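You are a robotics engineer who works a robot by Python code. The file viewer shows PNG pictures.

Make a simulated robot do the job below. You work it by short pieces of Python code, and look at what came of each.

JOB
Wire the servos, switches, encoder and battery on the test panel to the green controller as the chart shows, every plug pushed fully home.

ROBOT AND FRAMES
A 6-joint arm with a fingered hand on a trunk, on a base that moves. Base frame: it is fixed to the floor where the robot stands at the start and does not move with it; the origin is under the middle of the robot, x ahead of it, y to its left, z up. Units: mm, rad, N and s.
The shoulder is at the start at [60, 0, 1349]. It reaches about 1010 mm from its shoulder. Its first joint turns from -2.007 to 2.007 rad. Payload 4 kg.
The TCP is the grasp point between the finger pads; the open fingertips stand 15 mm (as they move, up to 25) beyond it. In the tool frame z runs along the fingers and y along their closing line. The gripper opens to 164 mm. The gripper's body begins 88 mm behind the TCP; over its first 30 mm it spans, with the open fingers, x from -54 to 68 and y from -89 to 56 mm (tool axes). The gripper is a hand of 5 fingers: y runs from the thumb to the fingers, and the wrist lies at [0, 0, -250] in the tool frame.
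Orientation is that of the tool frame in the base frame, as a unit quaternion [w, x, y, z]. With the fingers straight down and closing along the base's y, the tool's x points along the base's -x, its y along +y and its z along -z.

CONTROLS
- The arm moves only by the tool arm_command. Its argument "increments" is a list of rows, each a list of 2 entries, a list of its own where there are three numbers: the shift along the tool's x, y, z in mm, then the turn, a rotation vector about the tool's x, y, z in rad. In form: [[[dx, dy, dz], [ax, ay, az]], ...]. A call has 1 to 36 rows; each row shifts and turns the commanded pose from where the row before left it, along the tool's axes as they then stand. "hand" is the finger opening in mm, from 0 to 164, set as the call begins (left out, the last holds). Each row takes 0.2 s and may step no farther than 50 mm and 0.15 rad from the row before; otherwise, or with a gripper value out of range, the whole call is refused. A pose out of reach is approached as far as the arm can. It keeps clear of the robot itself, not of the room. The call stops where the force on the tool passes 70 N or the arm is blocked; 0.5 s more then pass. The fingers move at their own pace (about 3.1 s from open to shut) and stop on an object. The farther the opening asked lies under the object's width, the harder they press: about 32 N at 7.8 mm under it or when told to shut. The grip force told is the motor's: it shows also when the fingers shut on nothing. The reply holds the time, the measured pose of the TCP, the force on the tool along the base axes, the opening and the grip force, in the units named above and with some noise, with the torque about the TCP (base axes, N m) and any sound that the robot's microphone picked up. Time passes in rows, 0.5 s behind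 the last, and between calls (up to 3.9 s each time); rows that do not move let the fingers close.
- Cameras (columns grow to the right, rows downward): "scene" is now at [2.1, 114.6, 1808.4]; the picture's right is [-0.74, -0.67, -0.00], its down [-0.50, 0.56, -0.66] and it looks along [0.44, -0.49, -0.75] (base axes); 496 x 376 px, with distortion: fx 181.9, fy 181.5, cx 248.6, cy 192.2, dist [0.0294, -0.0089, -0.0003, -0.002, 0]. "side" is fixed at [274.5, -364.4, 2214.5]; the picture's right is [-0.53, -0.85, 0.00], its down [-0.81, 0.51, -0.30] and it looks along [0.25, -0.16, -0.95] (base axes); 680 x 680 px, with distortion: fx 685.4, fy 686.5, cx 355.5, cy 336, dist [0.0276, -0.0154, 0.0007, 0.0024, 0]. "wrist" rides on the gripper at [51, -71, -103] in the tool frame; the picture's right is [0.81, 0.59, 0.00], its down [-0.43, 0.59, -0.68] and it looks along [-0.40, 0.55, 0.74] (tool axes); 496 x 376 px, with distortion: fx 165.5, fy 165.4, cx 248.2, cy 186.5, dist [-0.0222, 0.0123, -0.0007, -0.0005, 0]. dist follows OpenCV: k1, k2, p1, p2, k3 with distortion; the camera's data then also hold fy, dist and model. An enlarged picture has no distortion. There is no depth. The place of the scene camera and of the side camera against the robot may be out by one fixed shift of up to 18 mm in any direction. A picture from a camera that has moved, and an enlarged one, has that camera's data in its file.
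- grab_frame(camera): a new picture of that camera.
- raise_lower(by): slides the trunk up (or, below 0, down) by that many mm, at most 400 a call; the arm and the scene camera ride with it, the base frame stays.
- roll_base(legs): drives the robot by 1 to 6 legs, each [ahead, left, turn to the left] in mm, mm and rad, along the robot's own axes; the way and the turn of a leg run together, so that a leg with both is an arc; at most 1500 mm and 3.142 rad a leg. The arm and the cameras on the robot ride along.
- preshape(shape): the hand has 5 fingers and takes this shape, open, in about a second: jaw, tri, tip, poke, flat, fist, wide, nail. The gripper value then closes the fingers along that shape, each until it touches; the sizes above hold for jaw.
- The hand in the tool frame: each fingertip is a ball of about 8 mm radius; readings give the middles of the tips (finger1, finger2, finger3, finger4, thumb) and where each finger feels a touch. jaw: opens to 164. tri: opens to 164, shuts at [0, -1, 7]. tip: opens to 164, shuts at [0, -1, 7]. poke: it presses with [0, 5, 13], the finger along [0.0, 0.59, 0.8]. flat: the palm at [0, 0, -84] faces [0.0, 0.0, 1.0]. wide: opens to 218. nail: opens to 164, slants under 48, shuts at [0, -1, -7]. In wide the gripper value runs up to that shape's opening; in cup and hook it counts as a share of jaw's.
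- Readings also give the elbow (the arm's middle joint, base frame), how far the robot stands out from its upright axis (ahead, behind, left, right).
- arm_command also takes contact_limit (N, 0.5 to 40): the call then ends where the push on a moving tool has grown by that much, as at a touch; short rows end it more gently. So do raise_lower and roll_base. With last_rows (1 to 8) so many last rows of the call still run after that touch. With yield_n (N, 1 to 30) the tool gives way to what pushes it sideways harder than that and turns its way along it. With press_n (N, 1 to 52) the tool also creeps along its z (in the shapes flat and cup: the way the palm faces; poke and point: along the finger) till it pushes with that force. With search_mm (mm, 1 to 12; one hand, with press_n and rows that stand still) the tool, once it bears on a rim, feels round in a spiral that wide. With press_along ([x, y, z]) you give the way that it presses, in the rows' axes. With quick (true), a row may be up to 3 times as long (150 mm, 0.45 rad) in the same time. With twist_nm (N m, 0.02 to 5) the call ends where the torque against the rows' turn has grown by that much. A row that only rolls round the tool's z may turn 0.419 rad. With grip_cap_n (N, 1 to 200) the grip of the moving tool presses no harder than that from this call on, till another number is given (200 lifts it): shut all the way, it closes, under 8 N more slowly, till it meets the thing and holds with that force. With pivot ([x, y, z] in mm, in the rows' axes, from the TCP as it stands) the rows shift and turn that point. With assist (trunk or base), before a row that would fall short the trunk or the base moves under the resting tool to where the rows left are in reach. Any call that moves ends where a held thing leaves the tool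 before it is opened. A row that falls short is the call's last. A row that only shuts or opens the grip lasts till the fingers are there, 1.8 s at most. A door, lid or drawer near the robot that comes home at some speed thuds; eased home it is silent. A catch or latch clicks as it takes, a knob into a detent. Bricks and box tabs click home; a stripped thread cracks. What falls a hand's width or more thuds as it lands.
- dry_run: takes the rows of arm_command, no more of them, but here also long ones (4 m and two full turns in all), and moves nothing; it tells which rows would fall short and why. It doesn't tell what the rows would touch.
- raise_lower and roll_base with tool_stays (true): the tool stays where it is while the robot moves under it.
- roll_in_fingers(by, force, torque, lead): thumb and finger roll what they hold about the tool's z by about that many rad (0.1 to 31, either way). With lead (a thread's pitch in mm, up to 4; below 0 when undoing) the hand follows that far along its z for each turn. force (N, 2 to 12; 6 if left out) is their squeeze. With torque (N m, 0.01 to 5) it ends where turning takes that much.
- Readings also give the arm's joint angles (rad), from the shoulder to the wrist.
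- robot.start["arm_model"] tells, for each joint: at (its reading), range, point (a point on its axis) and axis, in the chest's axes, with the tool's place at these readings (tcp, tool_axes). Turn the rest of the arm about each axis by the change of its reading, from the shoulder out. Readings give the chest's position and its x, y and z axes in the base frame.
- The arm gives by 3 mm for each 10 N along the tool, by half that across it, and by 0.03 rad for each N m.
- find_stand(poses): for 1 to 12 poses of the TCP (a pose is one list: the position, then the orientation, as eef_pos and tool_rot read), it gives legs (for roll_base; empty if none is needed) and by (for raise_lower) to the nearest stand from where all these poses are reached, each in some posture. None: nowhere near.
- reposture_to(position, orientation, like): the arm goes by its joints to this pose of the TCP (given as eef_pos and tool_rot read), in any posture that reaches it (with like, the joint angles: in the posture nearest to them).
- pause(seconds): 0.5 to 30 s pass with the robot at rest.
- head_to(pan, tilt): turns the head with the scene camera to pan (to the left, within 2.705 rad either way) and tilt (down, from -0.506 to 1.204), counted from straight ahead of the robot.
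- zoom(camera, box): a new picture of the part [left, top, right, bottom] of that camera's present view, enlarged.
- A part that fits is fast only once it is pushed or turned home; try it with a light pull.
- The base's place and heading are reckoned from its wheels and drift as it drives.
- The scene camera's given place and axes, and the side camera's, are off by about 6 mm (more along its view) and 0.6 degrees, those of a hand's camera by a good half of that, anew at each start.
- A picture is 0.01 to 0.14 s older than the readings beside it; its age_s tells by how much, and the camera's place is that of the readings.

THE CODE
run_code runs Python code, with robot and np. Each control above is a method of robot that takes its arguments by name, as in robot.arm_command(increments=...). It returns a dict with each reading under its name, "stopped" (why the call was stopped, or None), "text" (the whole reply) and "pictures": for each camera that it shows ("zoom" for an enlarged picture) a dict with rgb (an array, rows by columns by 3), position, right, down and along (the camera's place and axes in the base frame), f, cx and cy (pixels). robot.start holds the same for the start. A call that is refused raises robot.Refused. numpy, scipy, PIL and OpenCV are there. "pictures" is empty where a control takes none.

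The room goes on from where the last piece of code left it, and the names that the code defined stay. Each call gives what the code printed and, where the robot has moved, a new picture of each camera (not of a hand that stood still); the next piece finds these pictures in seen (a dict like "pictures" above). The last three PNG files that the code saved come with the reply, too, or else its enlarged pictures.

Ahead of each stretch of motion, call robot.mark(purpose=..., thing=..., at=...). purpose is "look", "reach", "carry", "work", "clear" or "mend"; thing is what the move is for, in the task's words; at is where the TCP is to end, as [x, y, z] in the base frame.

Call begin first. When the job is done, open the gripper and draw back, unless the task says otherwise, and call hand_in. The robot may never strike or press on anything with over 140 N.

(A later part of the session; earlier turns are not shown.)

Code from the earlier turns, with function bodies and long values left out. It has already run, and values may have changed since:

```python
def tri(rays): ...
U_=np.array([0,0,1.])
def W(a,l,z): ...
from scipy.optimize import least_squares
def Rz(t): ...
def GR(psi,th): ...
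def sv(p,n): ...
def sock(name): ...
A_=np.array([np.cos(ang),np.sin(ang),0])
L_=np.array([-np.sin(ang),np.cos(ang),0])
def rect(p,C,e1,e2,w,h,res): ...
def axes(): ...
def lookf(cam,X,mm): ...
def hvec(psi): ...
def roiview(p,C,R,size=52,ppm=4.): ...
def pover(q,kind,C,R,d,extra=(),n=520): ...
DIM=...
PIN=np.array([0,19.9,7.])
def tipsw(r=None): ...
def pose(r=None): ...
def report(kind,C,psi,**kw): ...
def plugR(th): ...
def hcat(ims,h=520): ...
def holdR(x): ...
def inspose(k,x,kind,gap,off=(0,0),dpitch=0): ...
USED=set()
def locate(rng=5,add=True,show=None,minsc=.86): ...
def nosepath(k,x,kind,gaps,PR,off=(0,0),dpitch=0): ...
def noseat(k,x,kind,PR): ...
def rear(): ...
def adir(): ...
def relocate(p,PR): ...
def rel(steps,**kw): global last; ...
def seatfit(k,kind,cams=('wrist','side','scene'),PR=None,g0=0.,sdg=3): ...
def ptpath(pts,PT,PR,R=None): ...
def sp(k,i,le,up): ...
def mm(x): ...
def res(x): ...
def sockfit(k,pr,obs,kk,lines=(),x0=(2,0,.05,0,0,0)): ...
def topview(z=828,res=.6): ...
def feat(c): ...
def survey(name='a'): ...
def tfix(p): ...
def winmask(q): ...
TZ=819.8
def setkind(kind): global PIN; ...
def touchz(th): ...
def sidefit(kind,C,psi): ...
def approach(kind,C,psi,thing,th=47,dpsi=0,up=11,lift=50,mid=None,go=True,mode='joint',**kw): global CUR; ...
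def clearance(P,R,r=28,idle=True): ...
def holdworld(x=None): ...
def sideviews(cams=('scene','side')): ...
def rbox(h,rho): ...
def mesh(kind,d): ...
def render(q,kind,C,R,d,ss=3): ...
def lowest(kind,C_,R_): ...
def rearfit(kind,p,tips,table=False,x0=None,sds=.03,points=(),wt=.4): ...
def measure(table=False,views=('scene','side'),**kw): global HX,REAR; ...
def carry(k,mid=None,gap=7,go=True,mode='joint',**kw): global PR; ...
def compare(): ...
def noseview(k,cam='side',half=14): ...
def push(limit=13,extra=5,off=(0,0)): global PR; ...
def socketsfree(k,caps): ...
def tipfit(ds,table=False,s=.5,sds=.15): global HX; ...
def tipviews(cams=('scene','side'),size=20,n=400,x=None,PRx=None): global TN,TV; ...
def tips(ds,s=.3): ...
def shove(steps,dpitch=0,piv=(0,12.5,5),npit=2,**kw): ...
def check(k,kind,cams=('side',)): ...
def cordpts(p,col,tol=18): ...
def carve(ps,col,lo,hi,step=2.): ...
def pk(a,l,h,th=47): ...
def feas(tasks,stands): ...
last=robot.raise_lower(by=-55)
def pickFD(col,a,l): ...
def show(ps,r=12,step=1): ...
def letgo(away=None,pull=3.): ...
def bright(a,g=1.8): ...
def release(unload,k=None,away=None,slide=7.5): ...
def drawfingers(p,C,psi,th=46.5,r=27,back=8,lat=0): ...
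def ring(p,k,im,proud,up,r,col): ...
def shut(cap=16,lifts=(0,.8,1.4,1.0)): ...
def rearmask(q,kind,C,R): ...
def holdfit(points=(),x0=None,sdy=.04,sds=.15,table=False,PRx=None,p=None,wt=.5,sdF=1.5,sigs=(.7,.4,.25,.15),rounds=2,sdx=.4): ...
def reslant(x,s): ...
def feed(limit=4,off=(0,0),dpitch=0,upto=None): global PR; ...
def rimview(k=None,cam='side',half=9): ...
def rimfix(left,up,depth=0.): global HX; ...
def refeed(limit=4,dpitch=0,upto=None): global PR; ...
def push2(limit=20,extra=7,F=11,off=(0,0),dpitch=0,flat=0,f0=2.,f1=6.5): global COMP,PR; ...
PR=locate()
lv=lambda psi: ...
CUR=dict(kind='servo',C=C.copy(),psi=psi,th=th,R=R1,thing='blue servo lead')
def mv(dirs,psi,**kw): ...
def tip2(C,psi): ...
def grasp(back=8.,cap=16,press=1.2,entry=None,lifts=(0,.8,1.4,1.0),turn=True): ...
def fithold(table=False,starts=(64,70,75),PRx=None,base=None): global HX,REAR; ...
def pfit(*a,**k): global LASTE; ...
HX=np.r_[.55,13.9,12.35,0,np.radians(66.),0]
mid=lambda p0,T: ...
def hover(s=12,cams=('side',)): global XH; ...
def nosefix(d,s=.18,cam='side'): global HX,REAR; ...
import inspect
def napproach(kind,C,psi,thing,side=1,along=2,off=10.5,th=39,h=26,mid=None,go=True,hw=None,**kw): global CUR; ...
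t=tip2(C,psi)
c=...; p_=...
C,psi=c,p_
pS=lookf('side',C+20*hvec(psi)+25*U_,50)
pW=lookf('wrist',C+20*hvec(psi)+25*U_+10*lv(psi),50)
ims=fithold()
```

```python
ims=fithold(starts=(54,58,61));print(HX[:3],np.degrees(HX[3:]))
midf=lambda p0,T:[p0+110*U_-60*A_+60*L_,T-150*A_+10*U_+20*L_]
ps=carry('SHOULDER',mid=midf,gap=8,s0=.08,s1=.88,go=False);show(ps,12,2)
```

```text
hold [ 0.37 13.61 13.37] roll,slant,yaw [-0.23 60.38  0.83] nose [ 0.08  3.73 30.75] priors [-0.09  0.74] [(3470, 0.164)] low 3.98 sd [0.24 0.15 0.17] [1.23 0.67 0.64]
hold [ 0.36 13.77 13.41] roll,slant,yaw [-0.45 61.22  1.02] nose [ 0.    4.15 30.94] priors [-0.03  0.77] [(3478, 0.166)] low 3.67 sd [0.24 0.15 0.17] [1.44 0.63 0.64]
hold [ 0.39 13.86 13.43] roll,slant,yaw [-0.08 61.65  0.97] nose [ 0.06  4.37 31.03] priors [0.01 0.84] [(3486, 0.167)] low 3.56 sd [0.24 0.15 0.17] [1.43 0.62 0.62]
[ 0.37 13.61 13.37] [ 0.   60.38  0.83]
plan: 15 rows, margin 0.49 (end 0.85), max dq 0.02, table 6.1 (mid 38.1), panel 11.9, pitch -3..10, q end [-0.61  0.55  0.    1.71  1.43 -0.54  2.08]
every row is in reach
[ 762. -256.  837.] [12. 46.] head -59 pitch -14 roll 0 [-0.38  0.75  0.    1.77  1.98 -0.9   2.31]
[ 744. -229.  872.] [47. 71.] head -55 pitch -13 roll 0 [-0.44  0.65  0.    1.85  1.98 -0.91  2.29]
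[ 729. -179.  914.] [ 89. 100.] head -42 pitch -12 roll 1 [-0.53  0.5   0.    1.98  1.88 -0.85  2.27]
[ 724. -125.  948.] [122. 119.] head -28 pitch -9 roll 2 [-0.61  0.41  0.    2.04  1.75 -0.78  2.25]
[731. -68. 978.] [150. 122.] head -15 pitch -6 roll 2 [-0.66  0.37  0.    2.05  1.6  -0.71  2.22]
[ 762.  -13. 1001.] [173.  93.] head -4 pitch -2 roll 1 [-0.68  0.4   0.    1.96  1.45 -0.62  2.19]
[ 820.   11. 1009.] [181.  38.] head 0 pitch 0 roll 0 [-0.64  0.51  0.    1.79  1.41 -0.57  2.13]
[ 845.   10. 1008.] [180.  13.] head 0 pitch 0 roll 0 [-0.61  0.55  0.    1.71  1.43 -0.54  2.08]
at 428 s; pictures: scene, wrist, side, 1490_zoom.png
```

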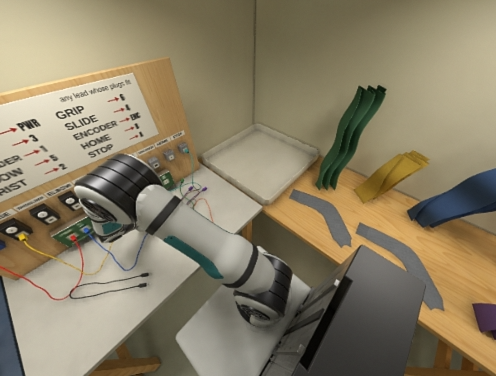

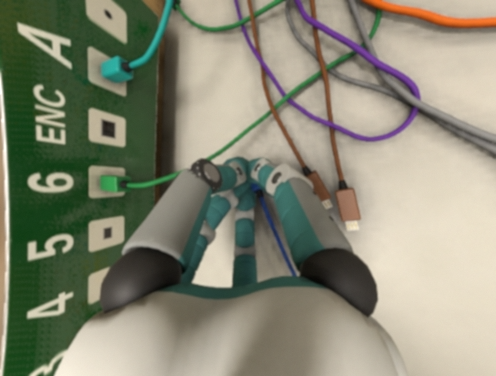

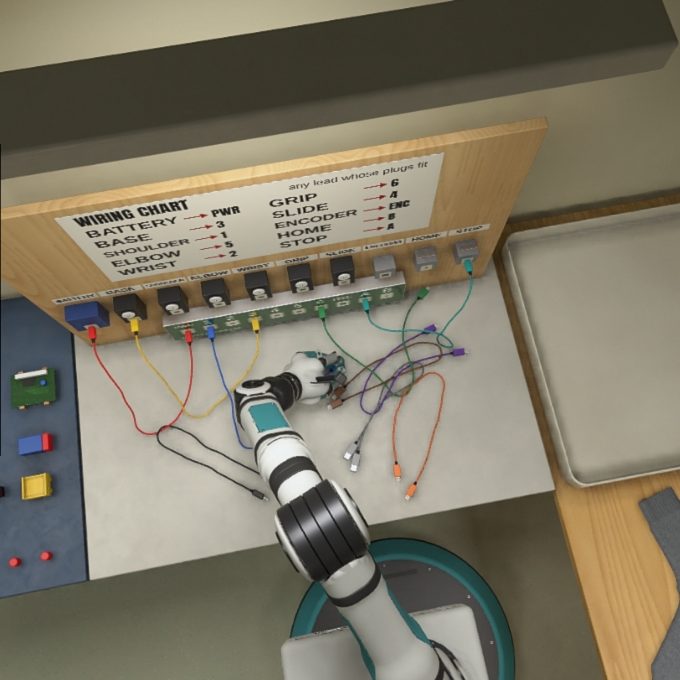

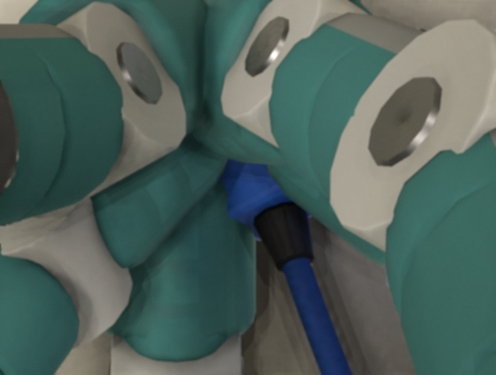

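```python
HX=np.r_[.37,13.8,13.42,0,np.radians(61.2),np.radians(.9)]
ps=carry('SHOULDER',mid=midf,gap=8,s0=.08,s1=.88);hover()
```

```text
plan: 15 rows, margin 0.49 (end 0.84), max dq 0.02, table 6.1 (mid 38.0), panel 12.2, pitch -3..11, q end [-0.61  0.56  0.    1.72  1.39 -0.55  2.12]
every row is in reach
t 431.7 stop None tcp [ 848.23    8.14 1030.45] F [-0.05  0.41  0.3 ] open 4.1 ff 16.0 q [-0.609, 0.553, 0.0, 1.719, 1.395, -0.552, 2.119]
    torque: [0.02, -0.01, 0.0]
    fingertips: [[7.5, 1.9, 5.8], [11.7, 11.1, 4.8], [-11.2, 13.2, 4.8], [-5.6, 2.9, 7.2], [0.8, -5.9, 6.4]]
located by ['4', '5', 'ELBOW'] shift [-0.64 -0.29  0.  ] turn mrad [ 0.73  0.35 -0.84] sd [0.42 0.26 0.59] chi 0.18
nose in, left, up [-8.55 -2.33  1.31] yaw, pitch [-0.32  0.14]
hold [ 0.34 14.59 14.  ] roll,slant,yaw [-0.87 63.26  0.33] nose [ 0.23  5.59 31.87] priors [0.36 0.52] [(3364, 0.193)] low 185.18 sd [0.16 0.09 0.11] [1.19 0.36 0.44]
side model tip at [257.88 241.83] per mm up [-4.85 -6.32] left [-19.11   3.19] ahead [ -1.61 -17.66]
at 432 s; pictures: scene, wrist, side, a.png, b.png
```

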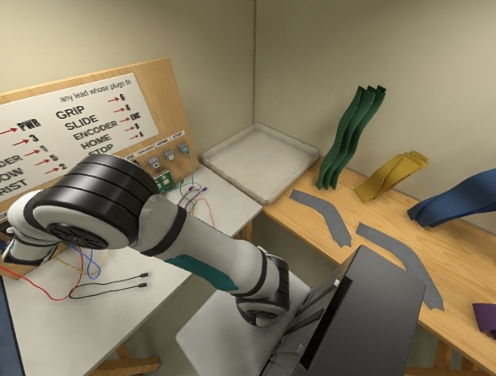

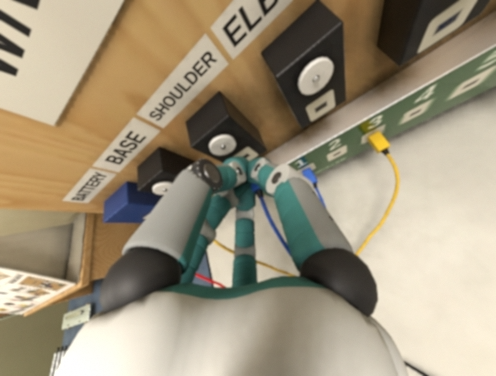

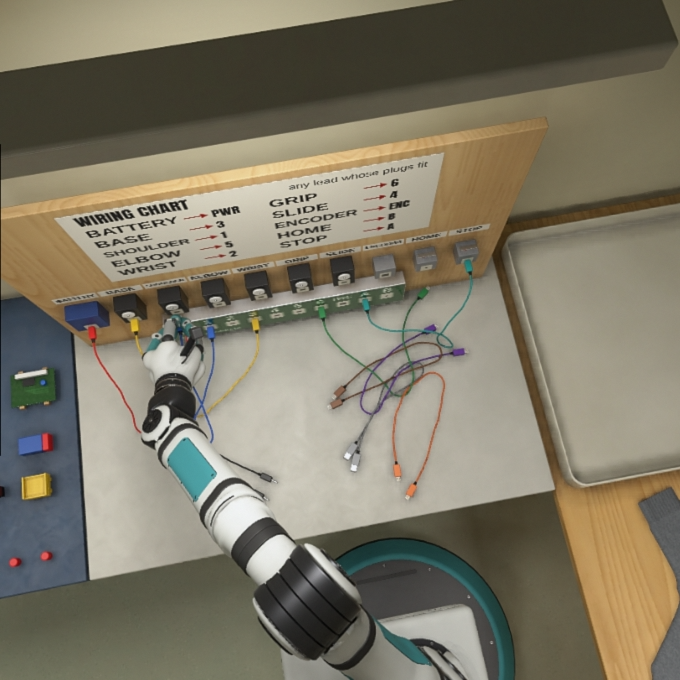

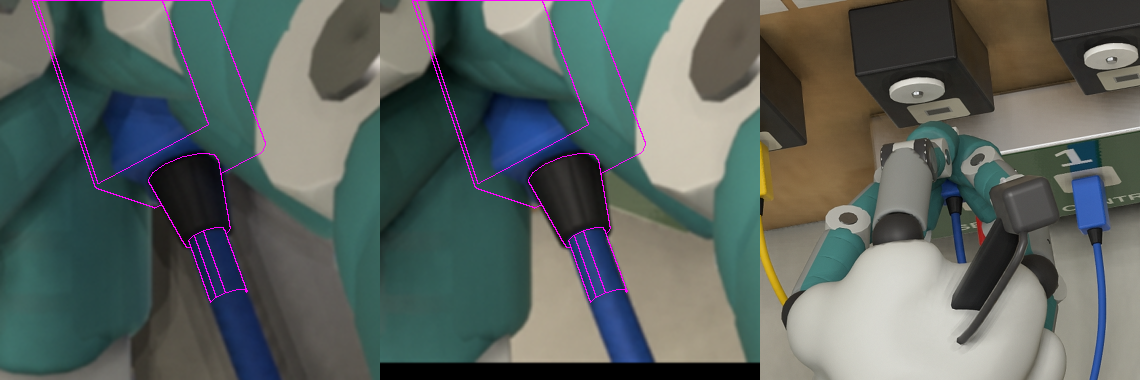

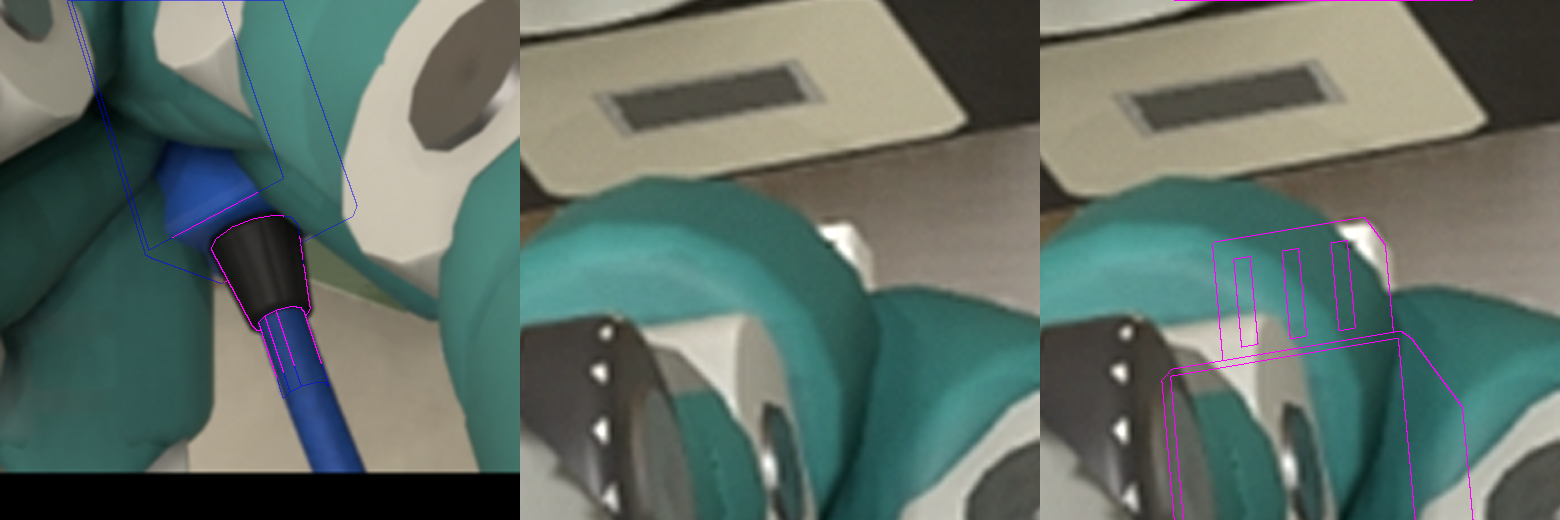

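```python
HX=(HX+XH)/2;HX[3]=0
d=feed(limit=4,dpitch=np.radians(4),upto=4.2)
sv(hcat(rimview(),700),'a')
```

```text
nose in, left, up [-8.49 -2.41  0.47] yaw, pitch [-0.6  -0.89]
t 434.6 stop stopped in row 10: the force on the tool changed by as much as was asked; the commanded pose now lies on the row's line, as far along as the tool got tcp [ 856.51   11.03 1027.9 ] F [-2.41 -0.71  1.5 ] open 4.1 ff 15.9 q [-0.609, 0.59, 0.0, 1.724, 1.194, -0.606, 2.3]
    torque: [0.01, -0.02, -0.01]
    fingertips: [[7.5, 1.9, 5.8], [11.7, 11.1, 4.8], [-11.2, 13.2, 4.8], [-5.6, 2.9, 7.2], [0.8, -5.9, 6.4]]
    stopped in row 10: the force on the tool changed by as much as was asked; the commanded pose now lies on the row's line, as far along as the tool got
located by ['2', '4', 'ELBOW'] shift [ 0.5  -0.53 -0.13] turn mrad [ 1.21 -0.4   0.16] sd [0.35 0.25 0.49] chi 0.17
nose in, left, up [ 2.48  0.57 -0.01] yaw, pitch [0.28 3.96]
px per mm 38.88888888888889 centre (350, 350)
side model tip at [345.95 323.5 ] per mm up [-7.02 -9.24] left [-27.35   4.95] ahead [ -3.55 -25.99]
at 435 s; pictures: scene, wrist, side, a.png
```

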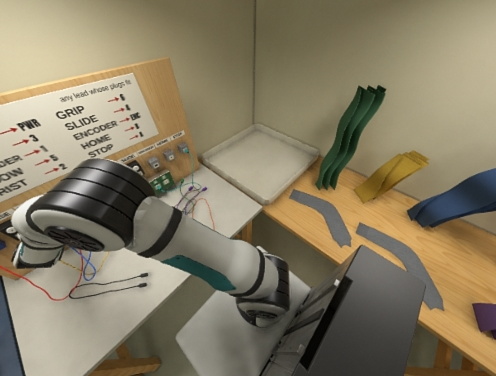

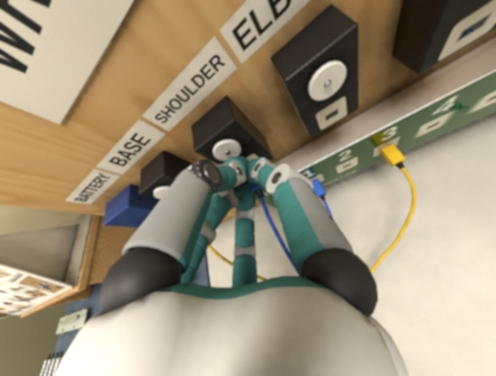

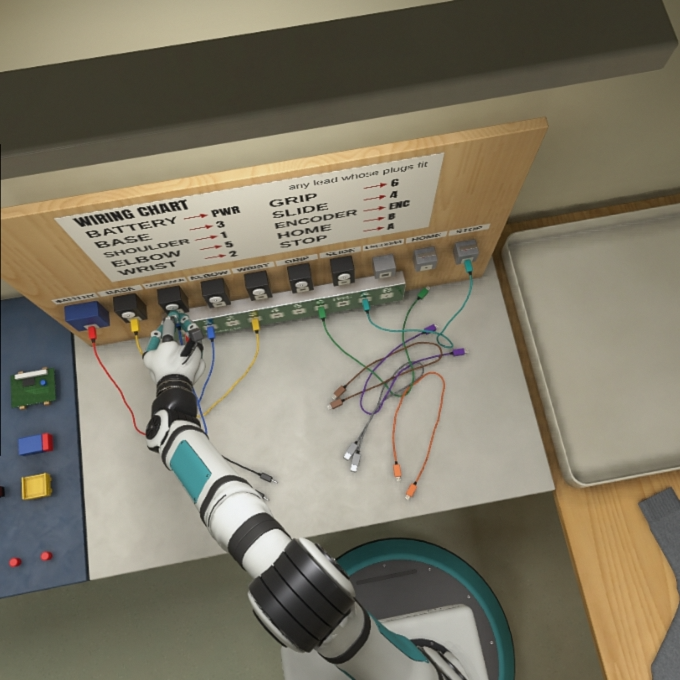

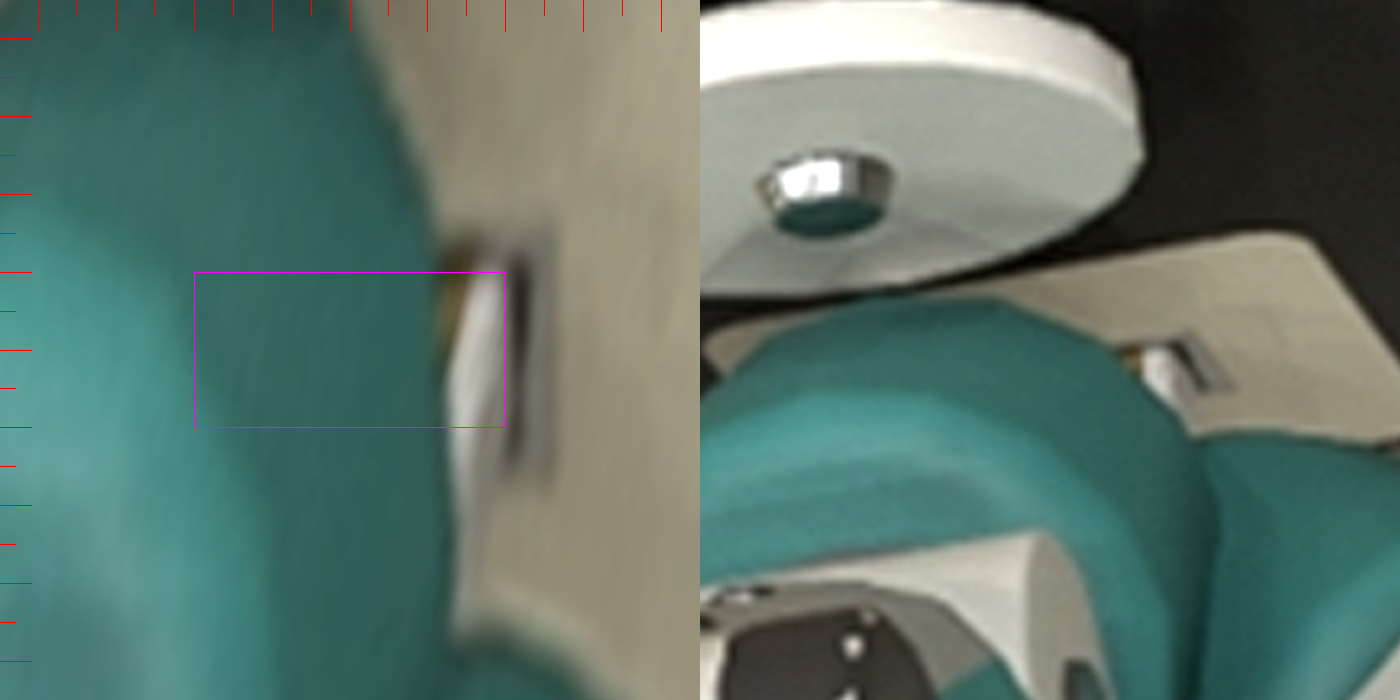

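```python
print(push2(extra=6,dpitch=np.radians(4),flat=np.radians(12.5),f0=0,f1=5))
```

```text
nose in, left, up [ 2.48  0.57 -0.01] yaw, pitch [0.28 3.96]
t 436.4 stop None tcp [ 862.52    9.43 1026.34] F [-4.87  2.63  0.6 ] open 4.1 ff 15.7 q [-0.618, 0.667, 0.0, 1.756, 0.89, -0.831, 2.597]
    torque: [0.01, 0.05, 0.03]
    fingertips: [[6.1, 1.9, 5.6], [11.8, 12.2, 4.0], [-11.2, 12.3, 5.0], [-3.7, 2.4, 6.5], [0.8, -5.9, 6.4]]
located by ['2', '4', 'ELBOW'] shift [ 0.78 -0.01  0.33] turn mrad [ 2.62 -0.    0.44] sd [0.4  0.27 0.42] chi 0.33
nose in, left, up [11.79 -0.59  4.94] yaw, pitch [ 0.04 16.17]
[11.79 -0.59  4.94]
at 437 s; pictures: scene, wrist, side, 1520_zoom.png, 1521_zoom.png, 1522_zoom.png
```

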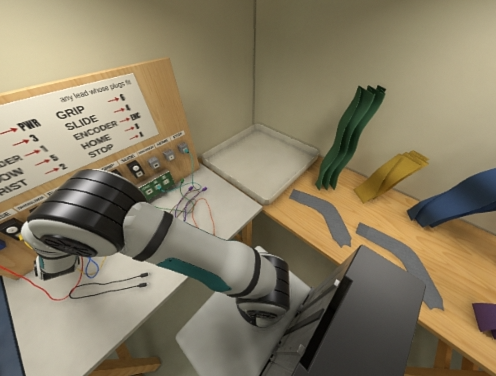

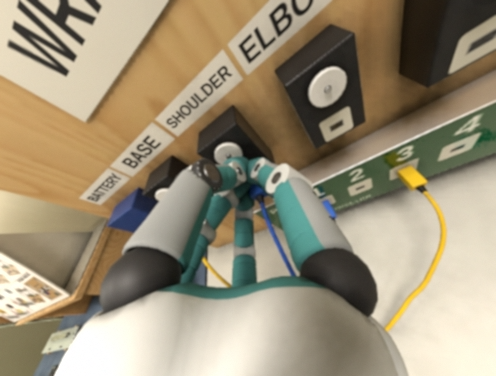

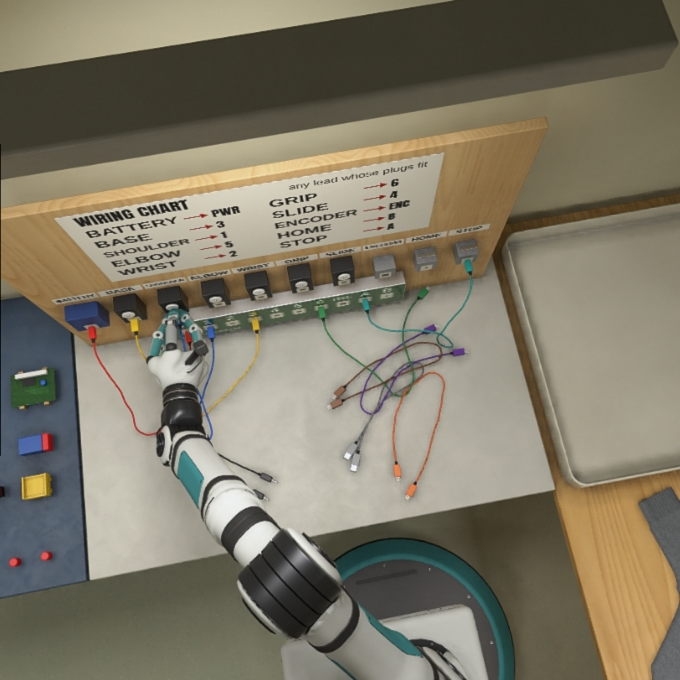

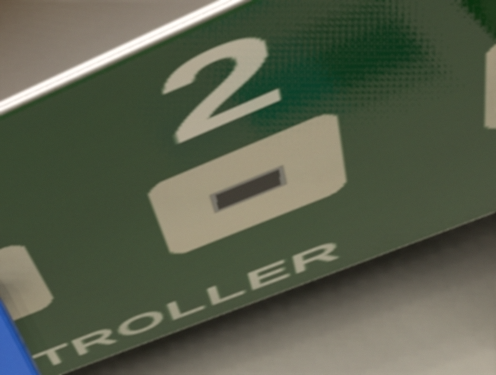

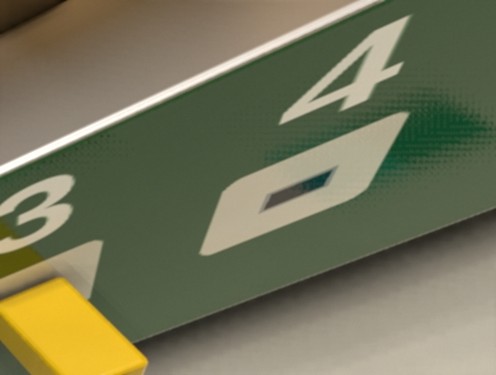

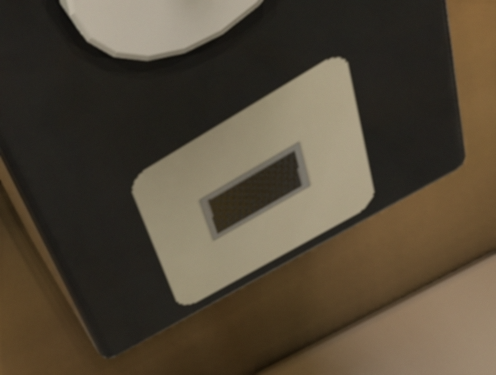

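```python
REAR=rear();res_=[]
for s0 in (68,73,78):
    x0=reslant(HX,s0);x,im=holdfit((),x0,PRx=PR,sdF=4,rounds=2,p=REAR,sigs=(1.,.55,.3,.18));print(noseat('SHOULDER',x,'servo',PR));res_.append(im)
sv(hcat(res_+[lookf('side',sock('SHOULDER')-15*A_+10*U_,30)],450),'a')
```

```text
hold [ 0.06 16.13 14.53] roll,slant,yaw [-0.08 79.86  2.56] nose [-0.84 12.61 34.2 ] priors [0.45 0.45] [(4170, 0.331)] low 182.35 sd [0.41 0.28 0.47] [1.64 1.18 1.38]
nose in, left, up [12.97  0.41 -3.19] yaw, pitch [ 2.04 -1.45]
[12.97  0.41 -3.19]
hold [ 0.15 17.32 14.55] roll,slant,yaw [ 0.17 83.86  2.26] nose [-0.64 15.19 34.42] priors [0.64 0.59] [(4246, 0.329)] low 180.36 sd [0.4  0.31 0.53] [1.57 1.29 1.27]
nose in, left, up [12.67  0.22 -5.76] yaw, pitch [ 1.76 -5.44]
[12.67  0.22 -5.76]
hold [ 0.2  18.4  14.25] roll,slant,yaw [ 0.23 88.07  2.06] nose [-0.52 17.72 34.22] priors [0.78 0.65] [(4387, 0.328)] low 178.57 sd [0.38 0.32 0.54] [1.61 1.23 1.31]
nose in, left, up [11.97  0.12 -8.2 ] yaw, pitch [ 1.57 -9.65]
[11.97  0.12 -8.2 ]
at 437 s; pictures: a.png
```

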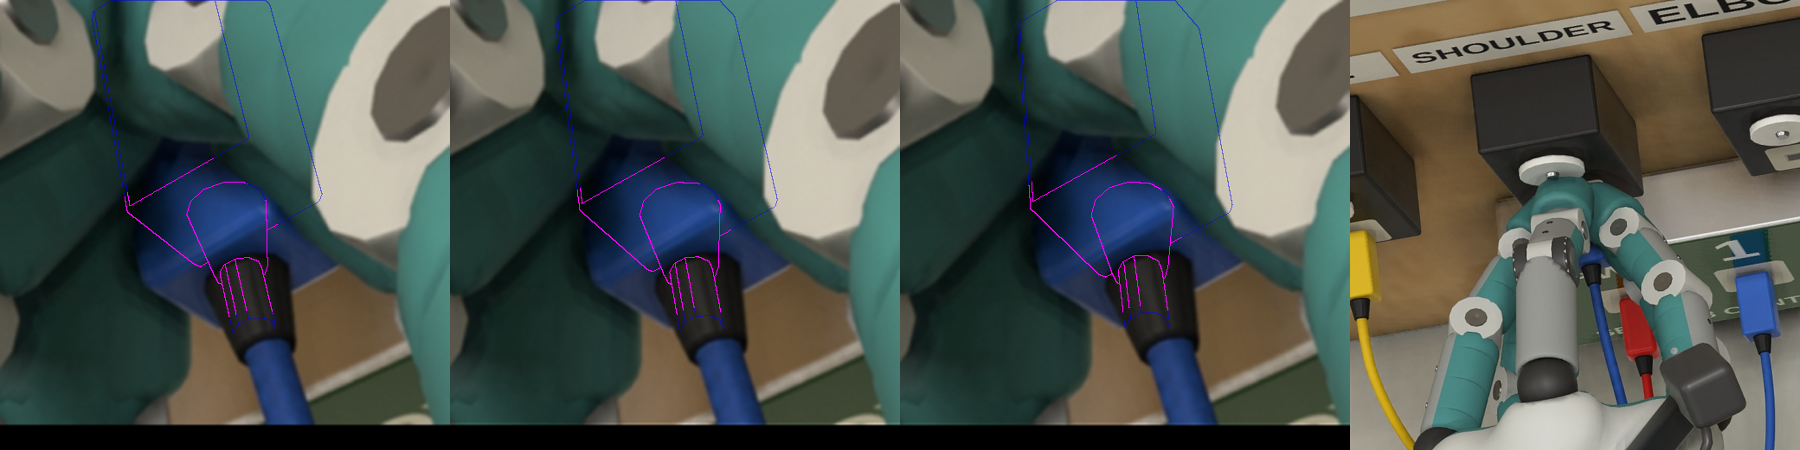

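```python
def inhold(depth,pitch,yaw=0,k=None):
    k=k or CUR['k'];kind=CUR['kind'];a,l=axes();P,R=PR
    d=a*np.cos(pitch)*np.cos(yaw)+l*np.sin(yaw)*np.cos(pitch)+U_*np.sin(pitch)
    N=sock(k)+depth*a;Cw=N-d*(DIM[kind][0]/2+DIM[kind][4]);dt=R.T@d
    y=least_squares(lambda y:holdR(np.r_[0,0,0,0,y])[:,0]-dt,[1.2,0]).x
    return np.r_[R.T@(Cw-P),0,y]
def depthfit(starts=(4,6),pitches=(2,7)):
    global REAR,XD
    k,kind=CUR['k'],CUR['kind'];REAR=rear();q0=tfix(REAR);out=[]
    def rv(p,C,R):
        q=roiview(p,C-R[:,0]*17,R,size=24,ppm=9);q['ok']&=winmask(q)&rearmask(q,kind,C,R);return q
    def m(y):
        x=inhold(y[0],y[1],y[2]);x[3]=y[3];return x[:3],holdR(x),DIM[kind]
    for d0 in starts:
        for p0 in pitches:
            y=np.array([d0,np.radians(p0),0,0.])
            for sg in ((1.4,.8),(.55,.3,.18)): y,e,s_,Qs=pfit(kind,[(q0,(),.5)],m,y,[5,.1,.04,.04],sigs=sg,mean=np.array([5,.06,0,0]),rv=rv)
            print('depth',round(y[0],2),'pitch,yaw,roll',np.degrees(y[1:]),e,s_[:1],np.degrees(s_[1:]));out.append((e[0][1],y,pover(Qs[0],kind,*m(y))))
    out.sort(key=lambda o:o[0]);XD=inhold(*out[0][1][:3]);print(XD[:3],np.degrees(XD[3:]));return out[0][2]
sv(hcat([depthfit()],600),'a')
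```

```text
depth 6.47 pitch,yaw,roll [ 6.89  1.09 -1.28] [(6065, 0.317)] [0.22] [0.49 0.27 1.86]
depth 6.41 pitch,yaw,roll [ 6.74  1.16 -0.4 ] [(6099, 0.318)] [0.21] [0.5  0.27 1.84]
depth 6.43 pitch,yaw,roll [ 6.81  1.12 -0.81] [(6089, 0.317)] [0.22] [0.51 0.26 1.94]
depth 6.44 pitch,yaw,roll [ 6.78  1.14 -1.02] [(6096, 0.317)] [0.21] [0.52 0.27 1.88]
[ 0.19 17.13  8.22] [ 0.   71.52  1.64]
at 437 s; pictures: a.png
```

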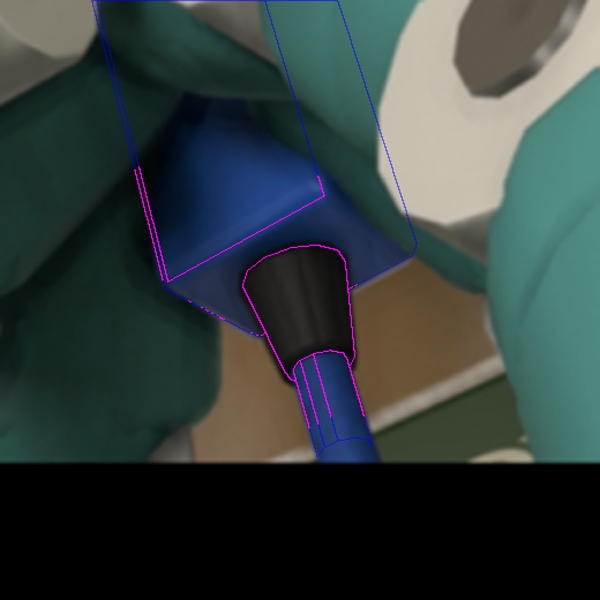

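```python
robot.mark(purpose='mend',thing='blue servo lead: shift the grip back and press it home in SHOULDER',at=pose()[0].tolist())
rel([(-1.4,.3,.4),(-1.2,.3,.4)],grip_cap_n=1)
rel([(-2,0,.2),(-2,0,.2),(-2,0,0),(-1.5,0,0)],contact_limit=8)
rel([(0,0,0)]*3,grip_cap_n=20)
PR=locate();sv(hcat([depthfit(starts=(6,),pitches=(2,6))],600),'a')
```

```text
t 437.4 stop None tcp [ 862.09    8.96 1025.82] F [-3.81  0.14 -0.5 ] open 4.2 ff 1.9 q [-0.62, 0.665, 0.0, 1.761, 0.892, -0.836, 2.597]
    torque: [0.03, 0.0, 0.02]
    fingertips: [[6.9, 1.7, 7.1], [12.0, 14.2, 4.7], [-12.4, 14.1, 6.3], [-5.7, 2.3, 7.1], [0.1, -7.0, 6.7]]
t 438.7 stop None tcp [ 855.54    9.69 1027.19] F [0.81 0.95 0.8 ] open 4.0 ff 1.0 q [-0.627, 0.653, 0.0, 1.782, 0.894, -0.848, 2.604]
    torque: [0.0, -0.05, -0.01]
    fingertips: [[7.8, 1.3, 6.8], [12.6, 15.6, 5.9], [-13.0, 14.8, 6.9], [-5.4, 1.8, 7.6], [0.8, -9.4, 8.3]]
    touch: [-, [8.2, 14.4, 6.8], [-7.1, 13.2, 7.9], -, -]
t 439.5 stop None tcp [ 856.11    9.63 1026.85] F [ 2.16  0.51 -0.8 ] open 4.2 ff 20.2 q [-0.627, 0.653, 0.0, 1.78, 0.892, -0.848, 2.606]
    mean force: [1.95, -0.38, -0.02]
    torque: [-0.03, -0.01, -0.02]
    fingertips: [[5.6, 3.3, 6.6], [11.9, 12.1, 4.9], [-11.2, 12.2, 5.5], [-4.3, 3.6, 6.4], [-0.1, -5.9, 6.7]]
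located by ['2', '4', 'ELBOW', 'WRIST'] shift [ 0.21 -0.46  0.23] turn mrad [ 1.44  0.02 -0.22] sd [0.29 0.21 0.26] chi 0.26
depth 7.88 pitch,yaw,roll [ 6.45  0.46 -0.65] [(3460, 0.283)] [0.23] [0.52 0.27 1.93]
depth 7.61 pitch,yaw,roll [ 5.86  0.74 -0.62] [(3463, 0.278)] [0.24] [0.53 0.28 1.99]
[-0.26 15.6  16.09] [ 0.   72.71  1.38]
at 440 s; pictures: scene, wrist, side, a.png
```

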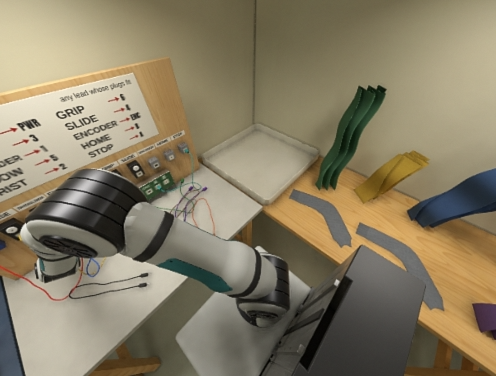

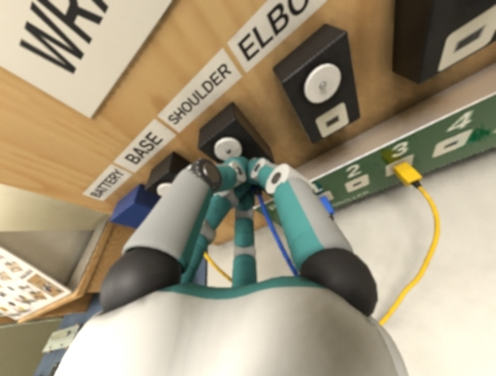

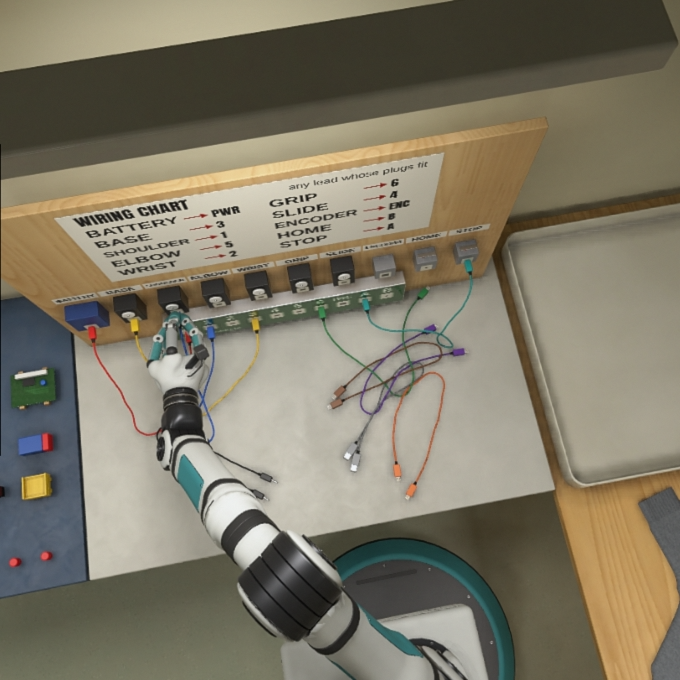

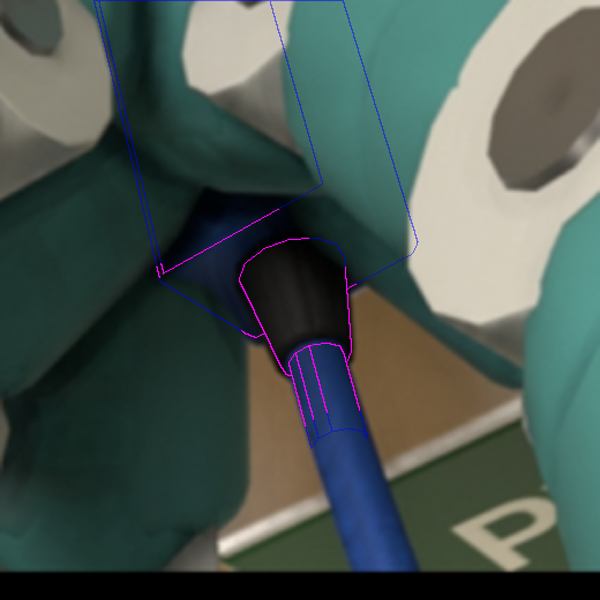

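```python
robot.mark(purpose='work',thing='blue servo lead: press it home in SHOULDER',at=(pose()[0]+4*A_).tolist())
shove([(1.4,-.2,-.1)]*6,contact_limit=18);print(last['text'].split('joint angles')[0][-300:],last.get('heard'))
```

```text
t 441.0 stop None tcp [ 860.27    8.3  1026.82] F [-8.05  0.87  1.1 ] open 4.2 ff 20.3 q [-0.62, 0.66, 0.0, 1.765, 0.892, -0.834, 2.599]
    torque: [0.07, 0.09, 0.02]
    fingertips: [[5.6, 3.3, 6.6], [11.9, 12.1, 4.9], [-11.2, 12.2, 5.5], [-4.3, 3.6, 6.4], [-0.1, -5.9, 6.7]]
    heard: snap
clock: 441.0
eef_pos: [806.3, -300.1, 1027.0]
tool_rot: [0.357, -0.435, 0.642, -0.521]
ft_force: [-7.2, 3.7, 1.1]
torque: [0.07, 0.09, 0.02]
opening: 4.2
finger_force: 20.3
shape: jaw
fingertips: [[5.6, 3.3, 6.6], [11.9, 12.1, 4.9], [-11.2, 12.2, 5.5], [-4.3, 3.6, 6.4], [-0.1, -5.9, 6.7]]
 snap
at 441 s; pictures: scene, wrist, side
```

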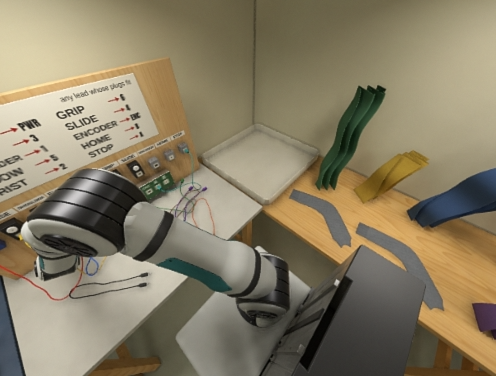

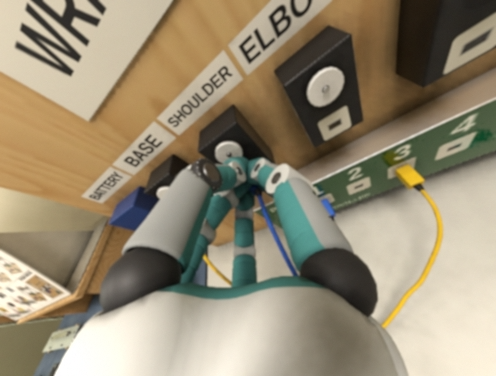

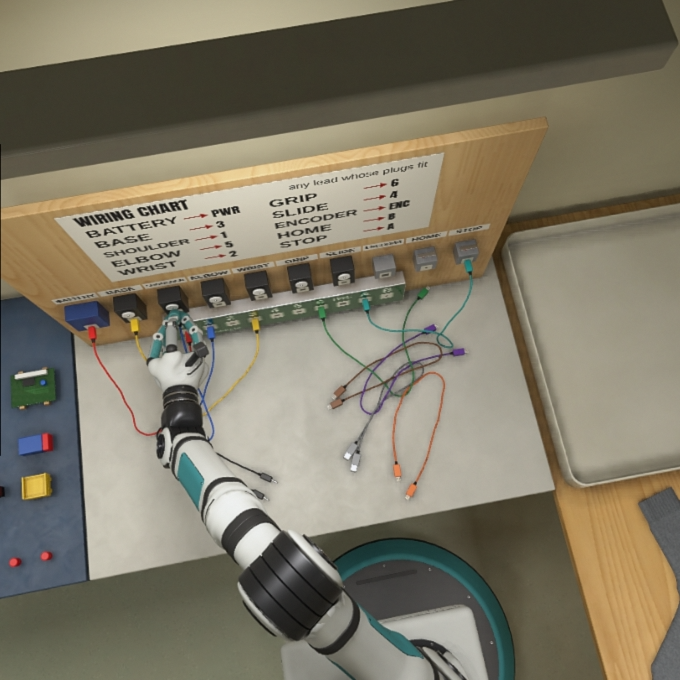

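```python
letgo(pull=2.)
ims=check('SHOULDER','servo');sv(hcat(ims,500),'a')
FD=survey('b');print(USED)
```

```text
t 441.9 stop None tcp [ 860.22    8.84 1027.33] F [ 2.64  0.37 -1.3 ] open 4.2 ff 20.3 q [-0.623, 0.654, 0.0, 1.773, 0.89, -0.841, 2.602]
    torque: [-0.01, -0.05, 0.02]
    fingertips: [[5.6, 3.3, 6.6], [11.9, 12.1, 4.9], [-11.2, 12.2, 5.5], [-4.3, 3.6, 6.4], [-0.1, -5.9, 6.7]]
t 443.1 stop None tcp [ 857.27    9.24 1028.04] F [ 0.47  0.72 -0.1 ] open 2.4 ff 2.1 q [-0.623, 0.653, 0.0, 1.775, 0.894, -0.843, 2.601]
    mean force: [2.18, -0.02, -0.54]
    torque: [0.01, -0.02, 0.02]
    fingertips: [[7.6, 1.2, 9.0], [13.2, 15.1, 6.2], [-12.5, 14.7, 7.1], [-6.2, 1.7, 9.3], [0.2, -9.2, 8.3]]
    touch: [-, [8.9, 14.1, 5.4], [-7.0, 12.8, 7.1], -, -]
t 444.4 stop None tcp [ 850.21    9.75 1027.38] F [-0.69 -0.16  0.6 ] open 3.5 ff 0.7 q [-0.632, 0.642, 0.0, 1.796, 0.895, -0.853, 2.608]
    torque: [-0.02, 0.01, -0.03]
    fingertips: [[7.4, 0.5, 8.9], [12.1, 16.5, 6.6], [-12.6, 15.0, 6.9], [-6.2, 2.5, 7.6], [0.2, -9.2, 8.3]]
    touch: [-, [8.2, 13.2, 10.9], -, -, -]
t 446.7 stop None tcp [ 768.91    8.85 1107.44] F [ 0.4  -0.49  0.1 ] open 37.1 ff 0.1 q [-0.735, 0.356, 0.0, 2.012, 1.056, -0.869, 2.478]
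    torque: [-0.03, 0.0, -0.01]
    fingertips: [[24.7, -8.2, 6.3], [16.2, 20.6, 5.7], [-16.1, 22.5, 6.7], [-24.9, -8.3, 6.2], [-0.6, -26.9, 7.8]]
SHOULDER gap to plate 0.6 yaw, pitch [2.09 4.7 ] [0.02 0.21] [(5917, 0.183)]
0 blk [ 742. -440.] -81
1 blk [ 693. -389.] -84
2 blk [572. -91.] -123
3 blk [542. -70.] -124
4 yel [ 894. -114.] 2
5 teal [ 895. -357.] 1
6 blue [939.  49.] 4
7 blue [895. -17.] -2
8 brown [ 716. -266.] 122
9 brown [ 692. -255.] 105
10 grey [ 723. -339.] 130
11 grey [608.  32.] -84
12 grey [ 571. -274.] 154
13 green [ 895. -260.] 1
14 green [ 898. -484.] -53
15 purp [ 754. -530.] -88
16 org [ 535. -351.] 177
17 org [ 492. -371.] 138
{'BASE', 'A', 'BATTERY', '3', 'STOP', '6', 'SHOULDER', '1', 'PWR'}
at 447 s; pictures: scene, wrist, side, a.png, b.png
```

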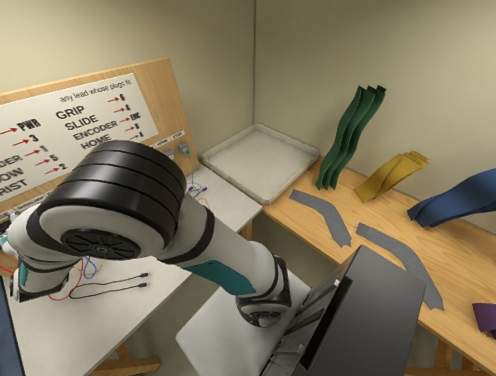

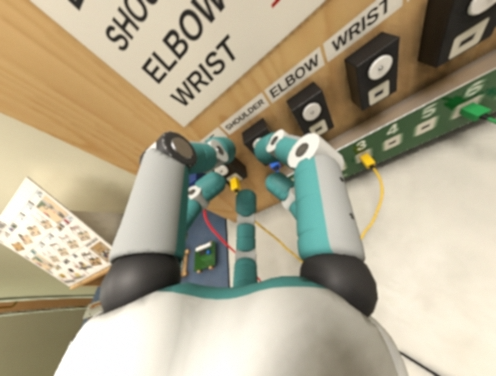

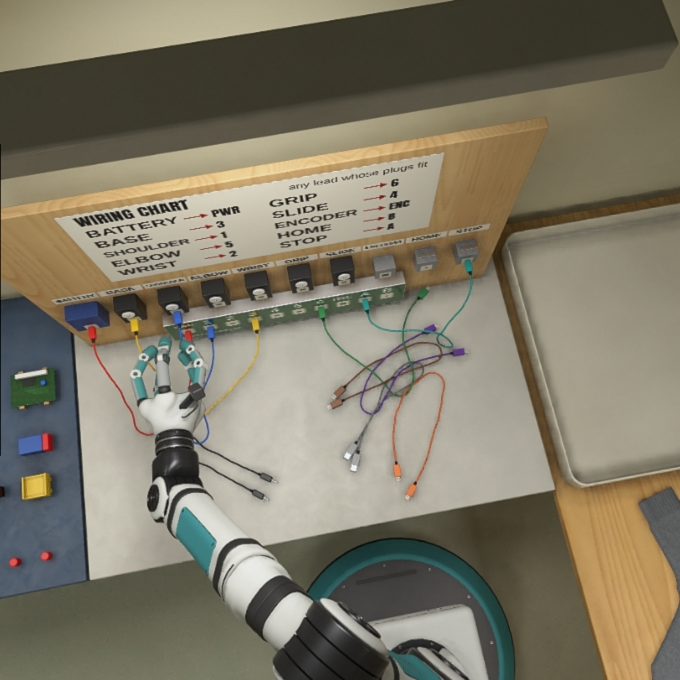

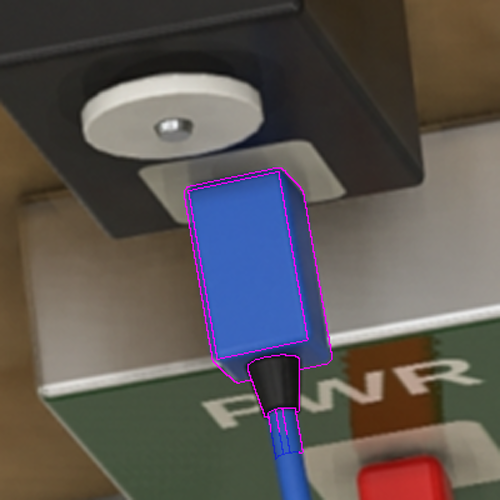

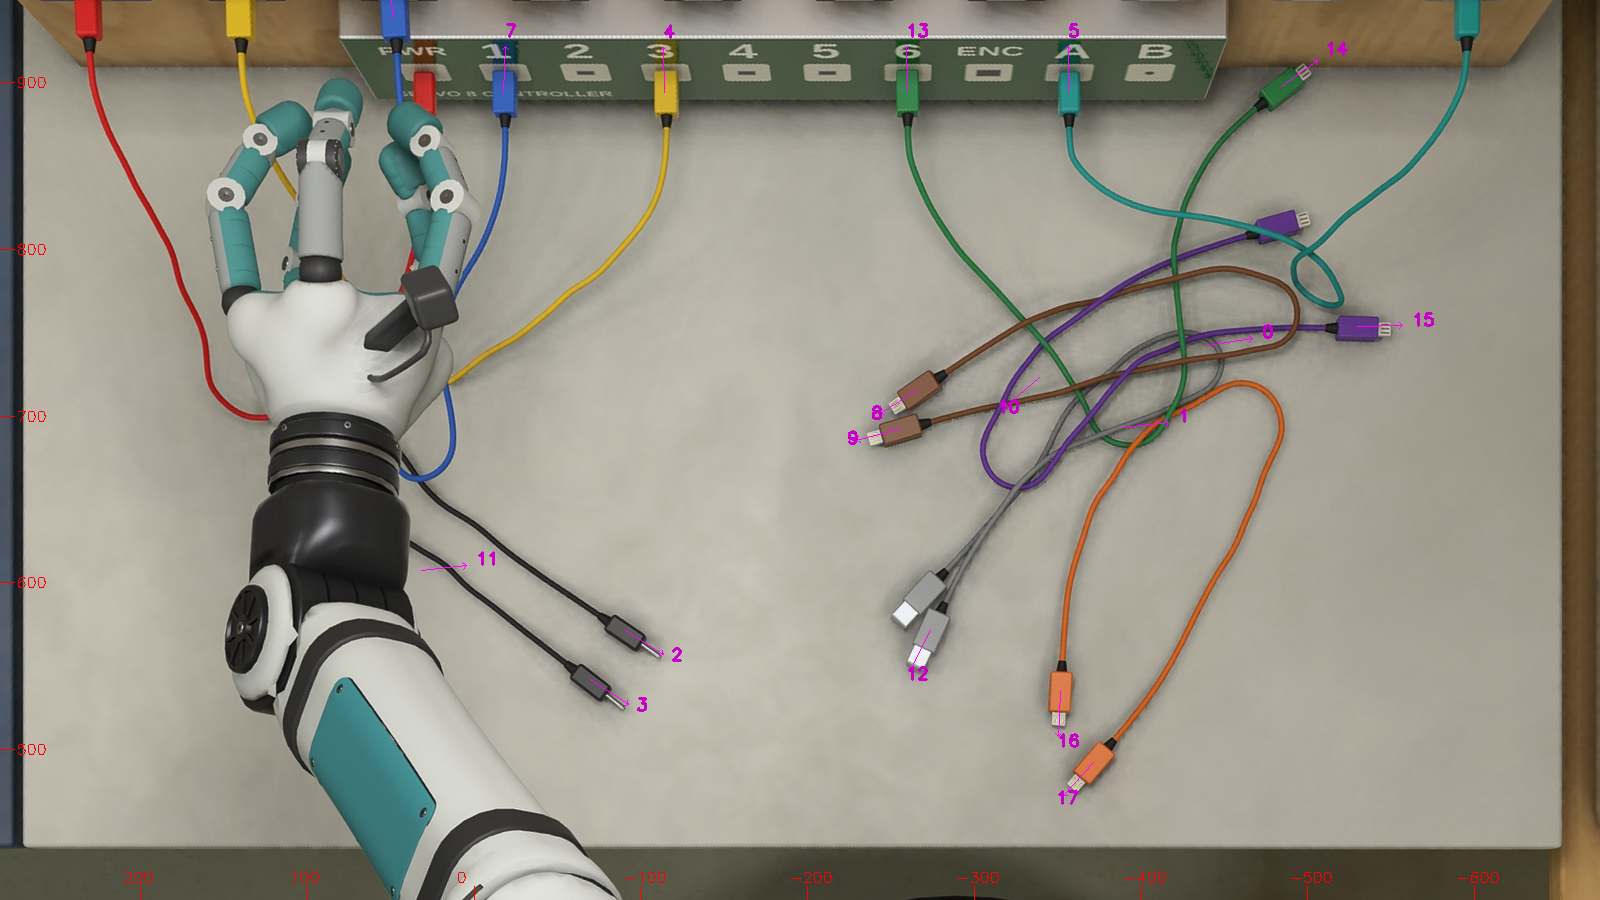

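```python
i1=check('BASE','servo');i2=check('SHOULDER','servo');sv(hcat(i1+i2,600),'a')
p=lookf('side',W(740,-400,TZ),150);im,xs,ys=rect(p,W(740,-400,TZ+4),-L_,-A_,340,260,.22);sv(bright(im,1.2),'b')
```

```text
BASE gap to plate 0.41 yaw, pitch [-0.02  5.15] [0.22 0.21] [(6049, 0.189)]
SHOULDER gap to plate 0.53 yaw, pitch [2.02 4.88] [0.03 0.12] [(5920, 0.182)]
at 447 s; pictures: a.png, b.png
```

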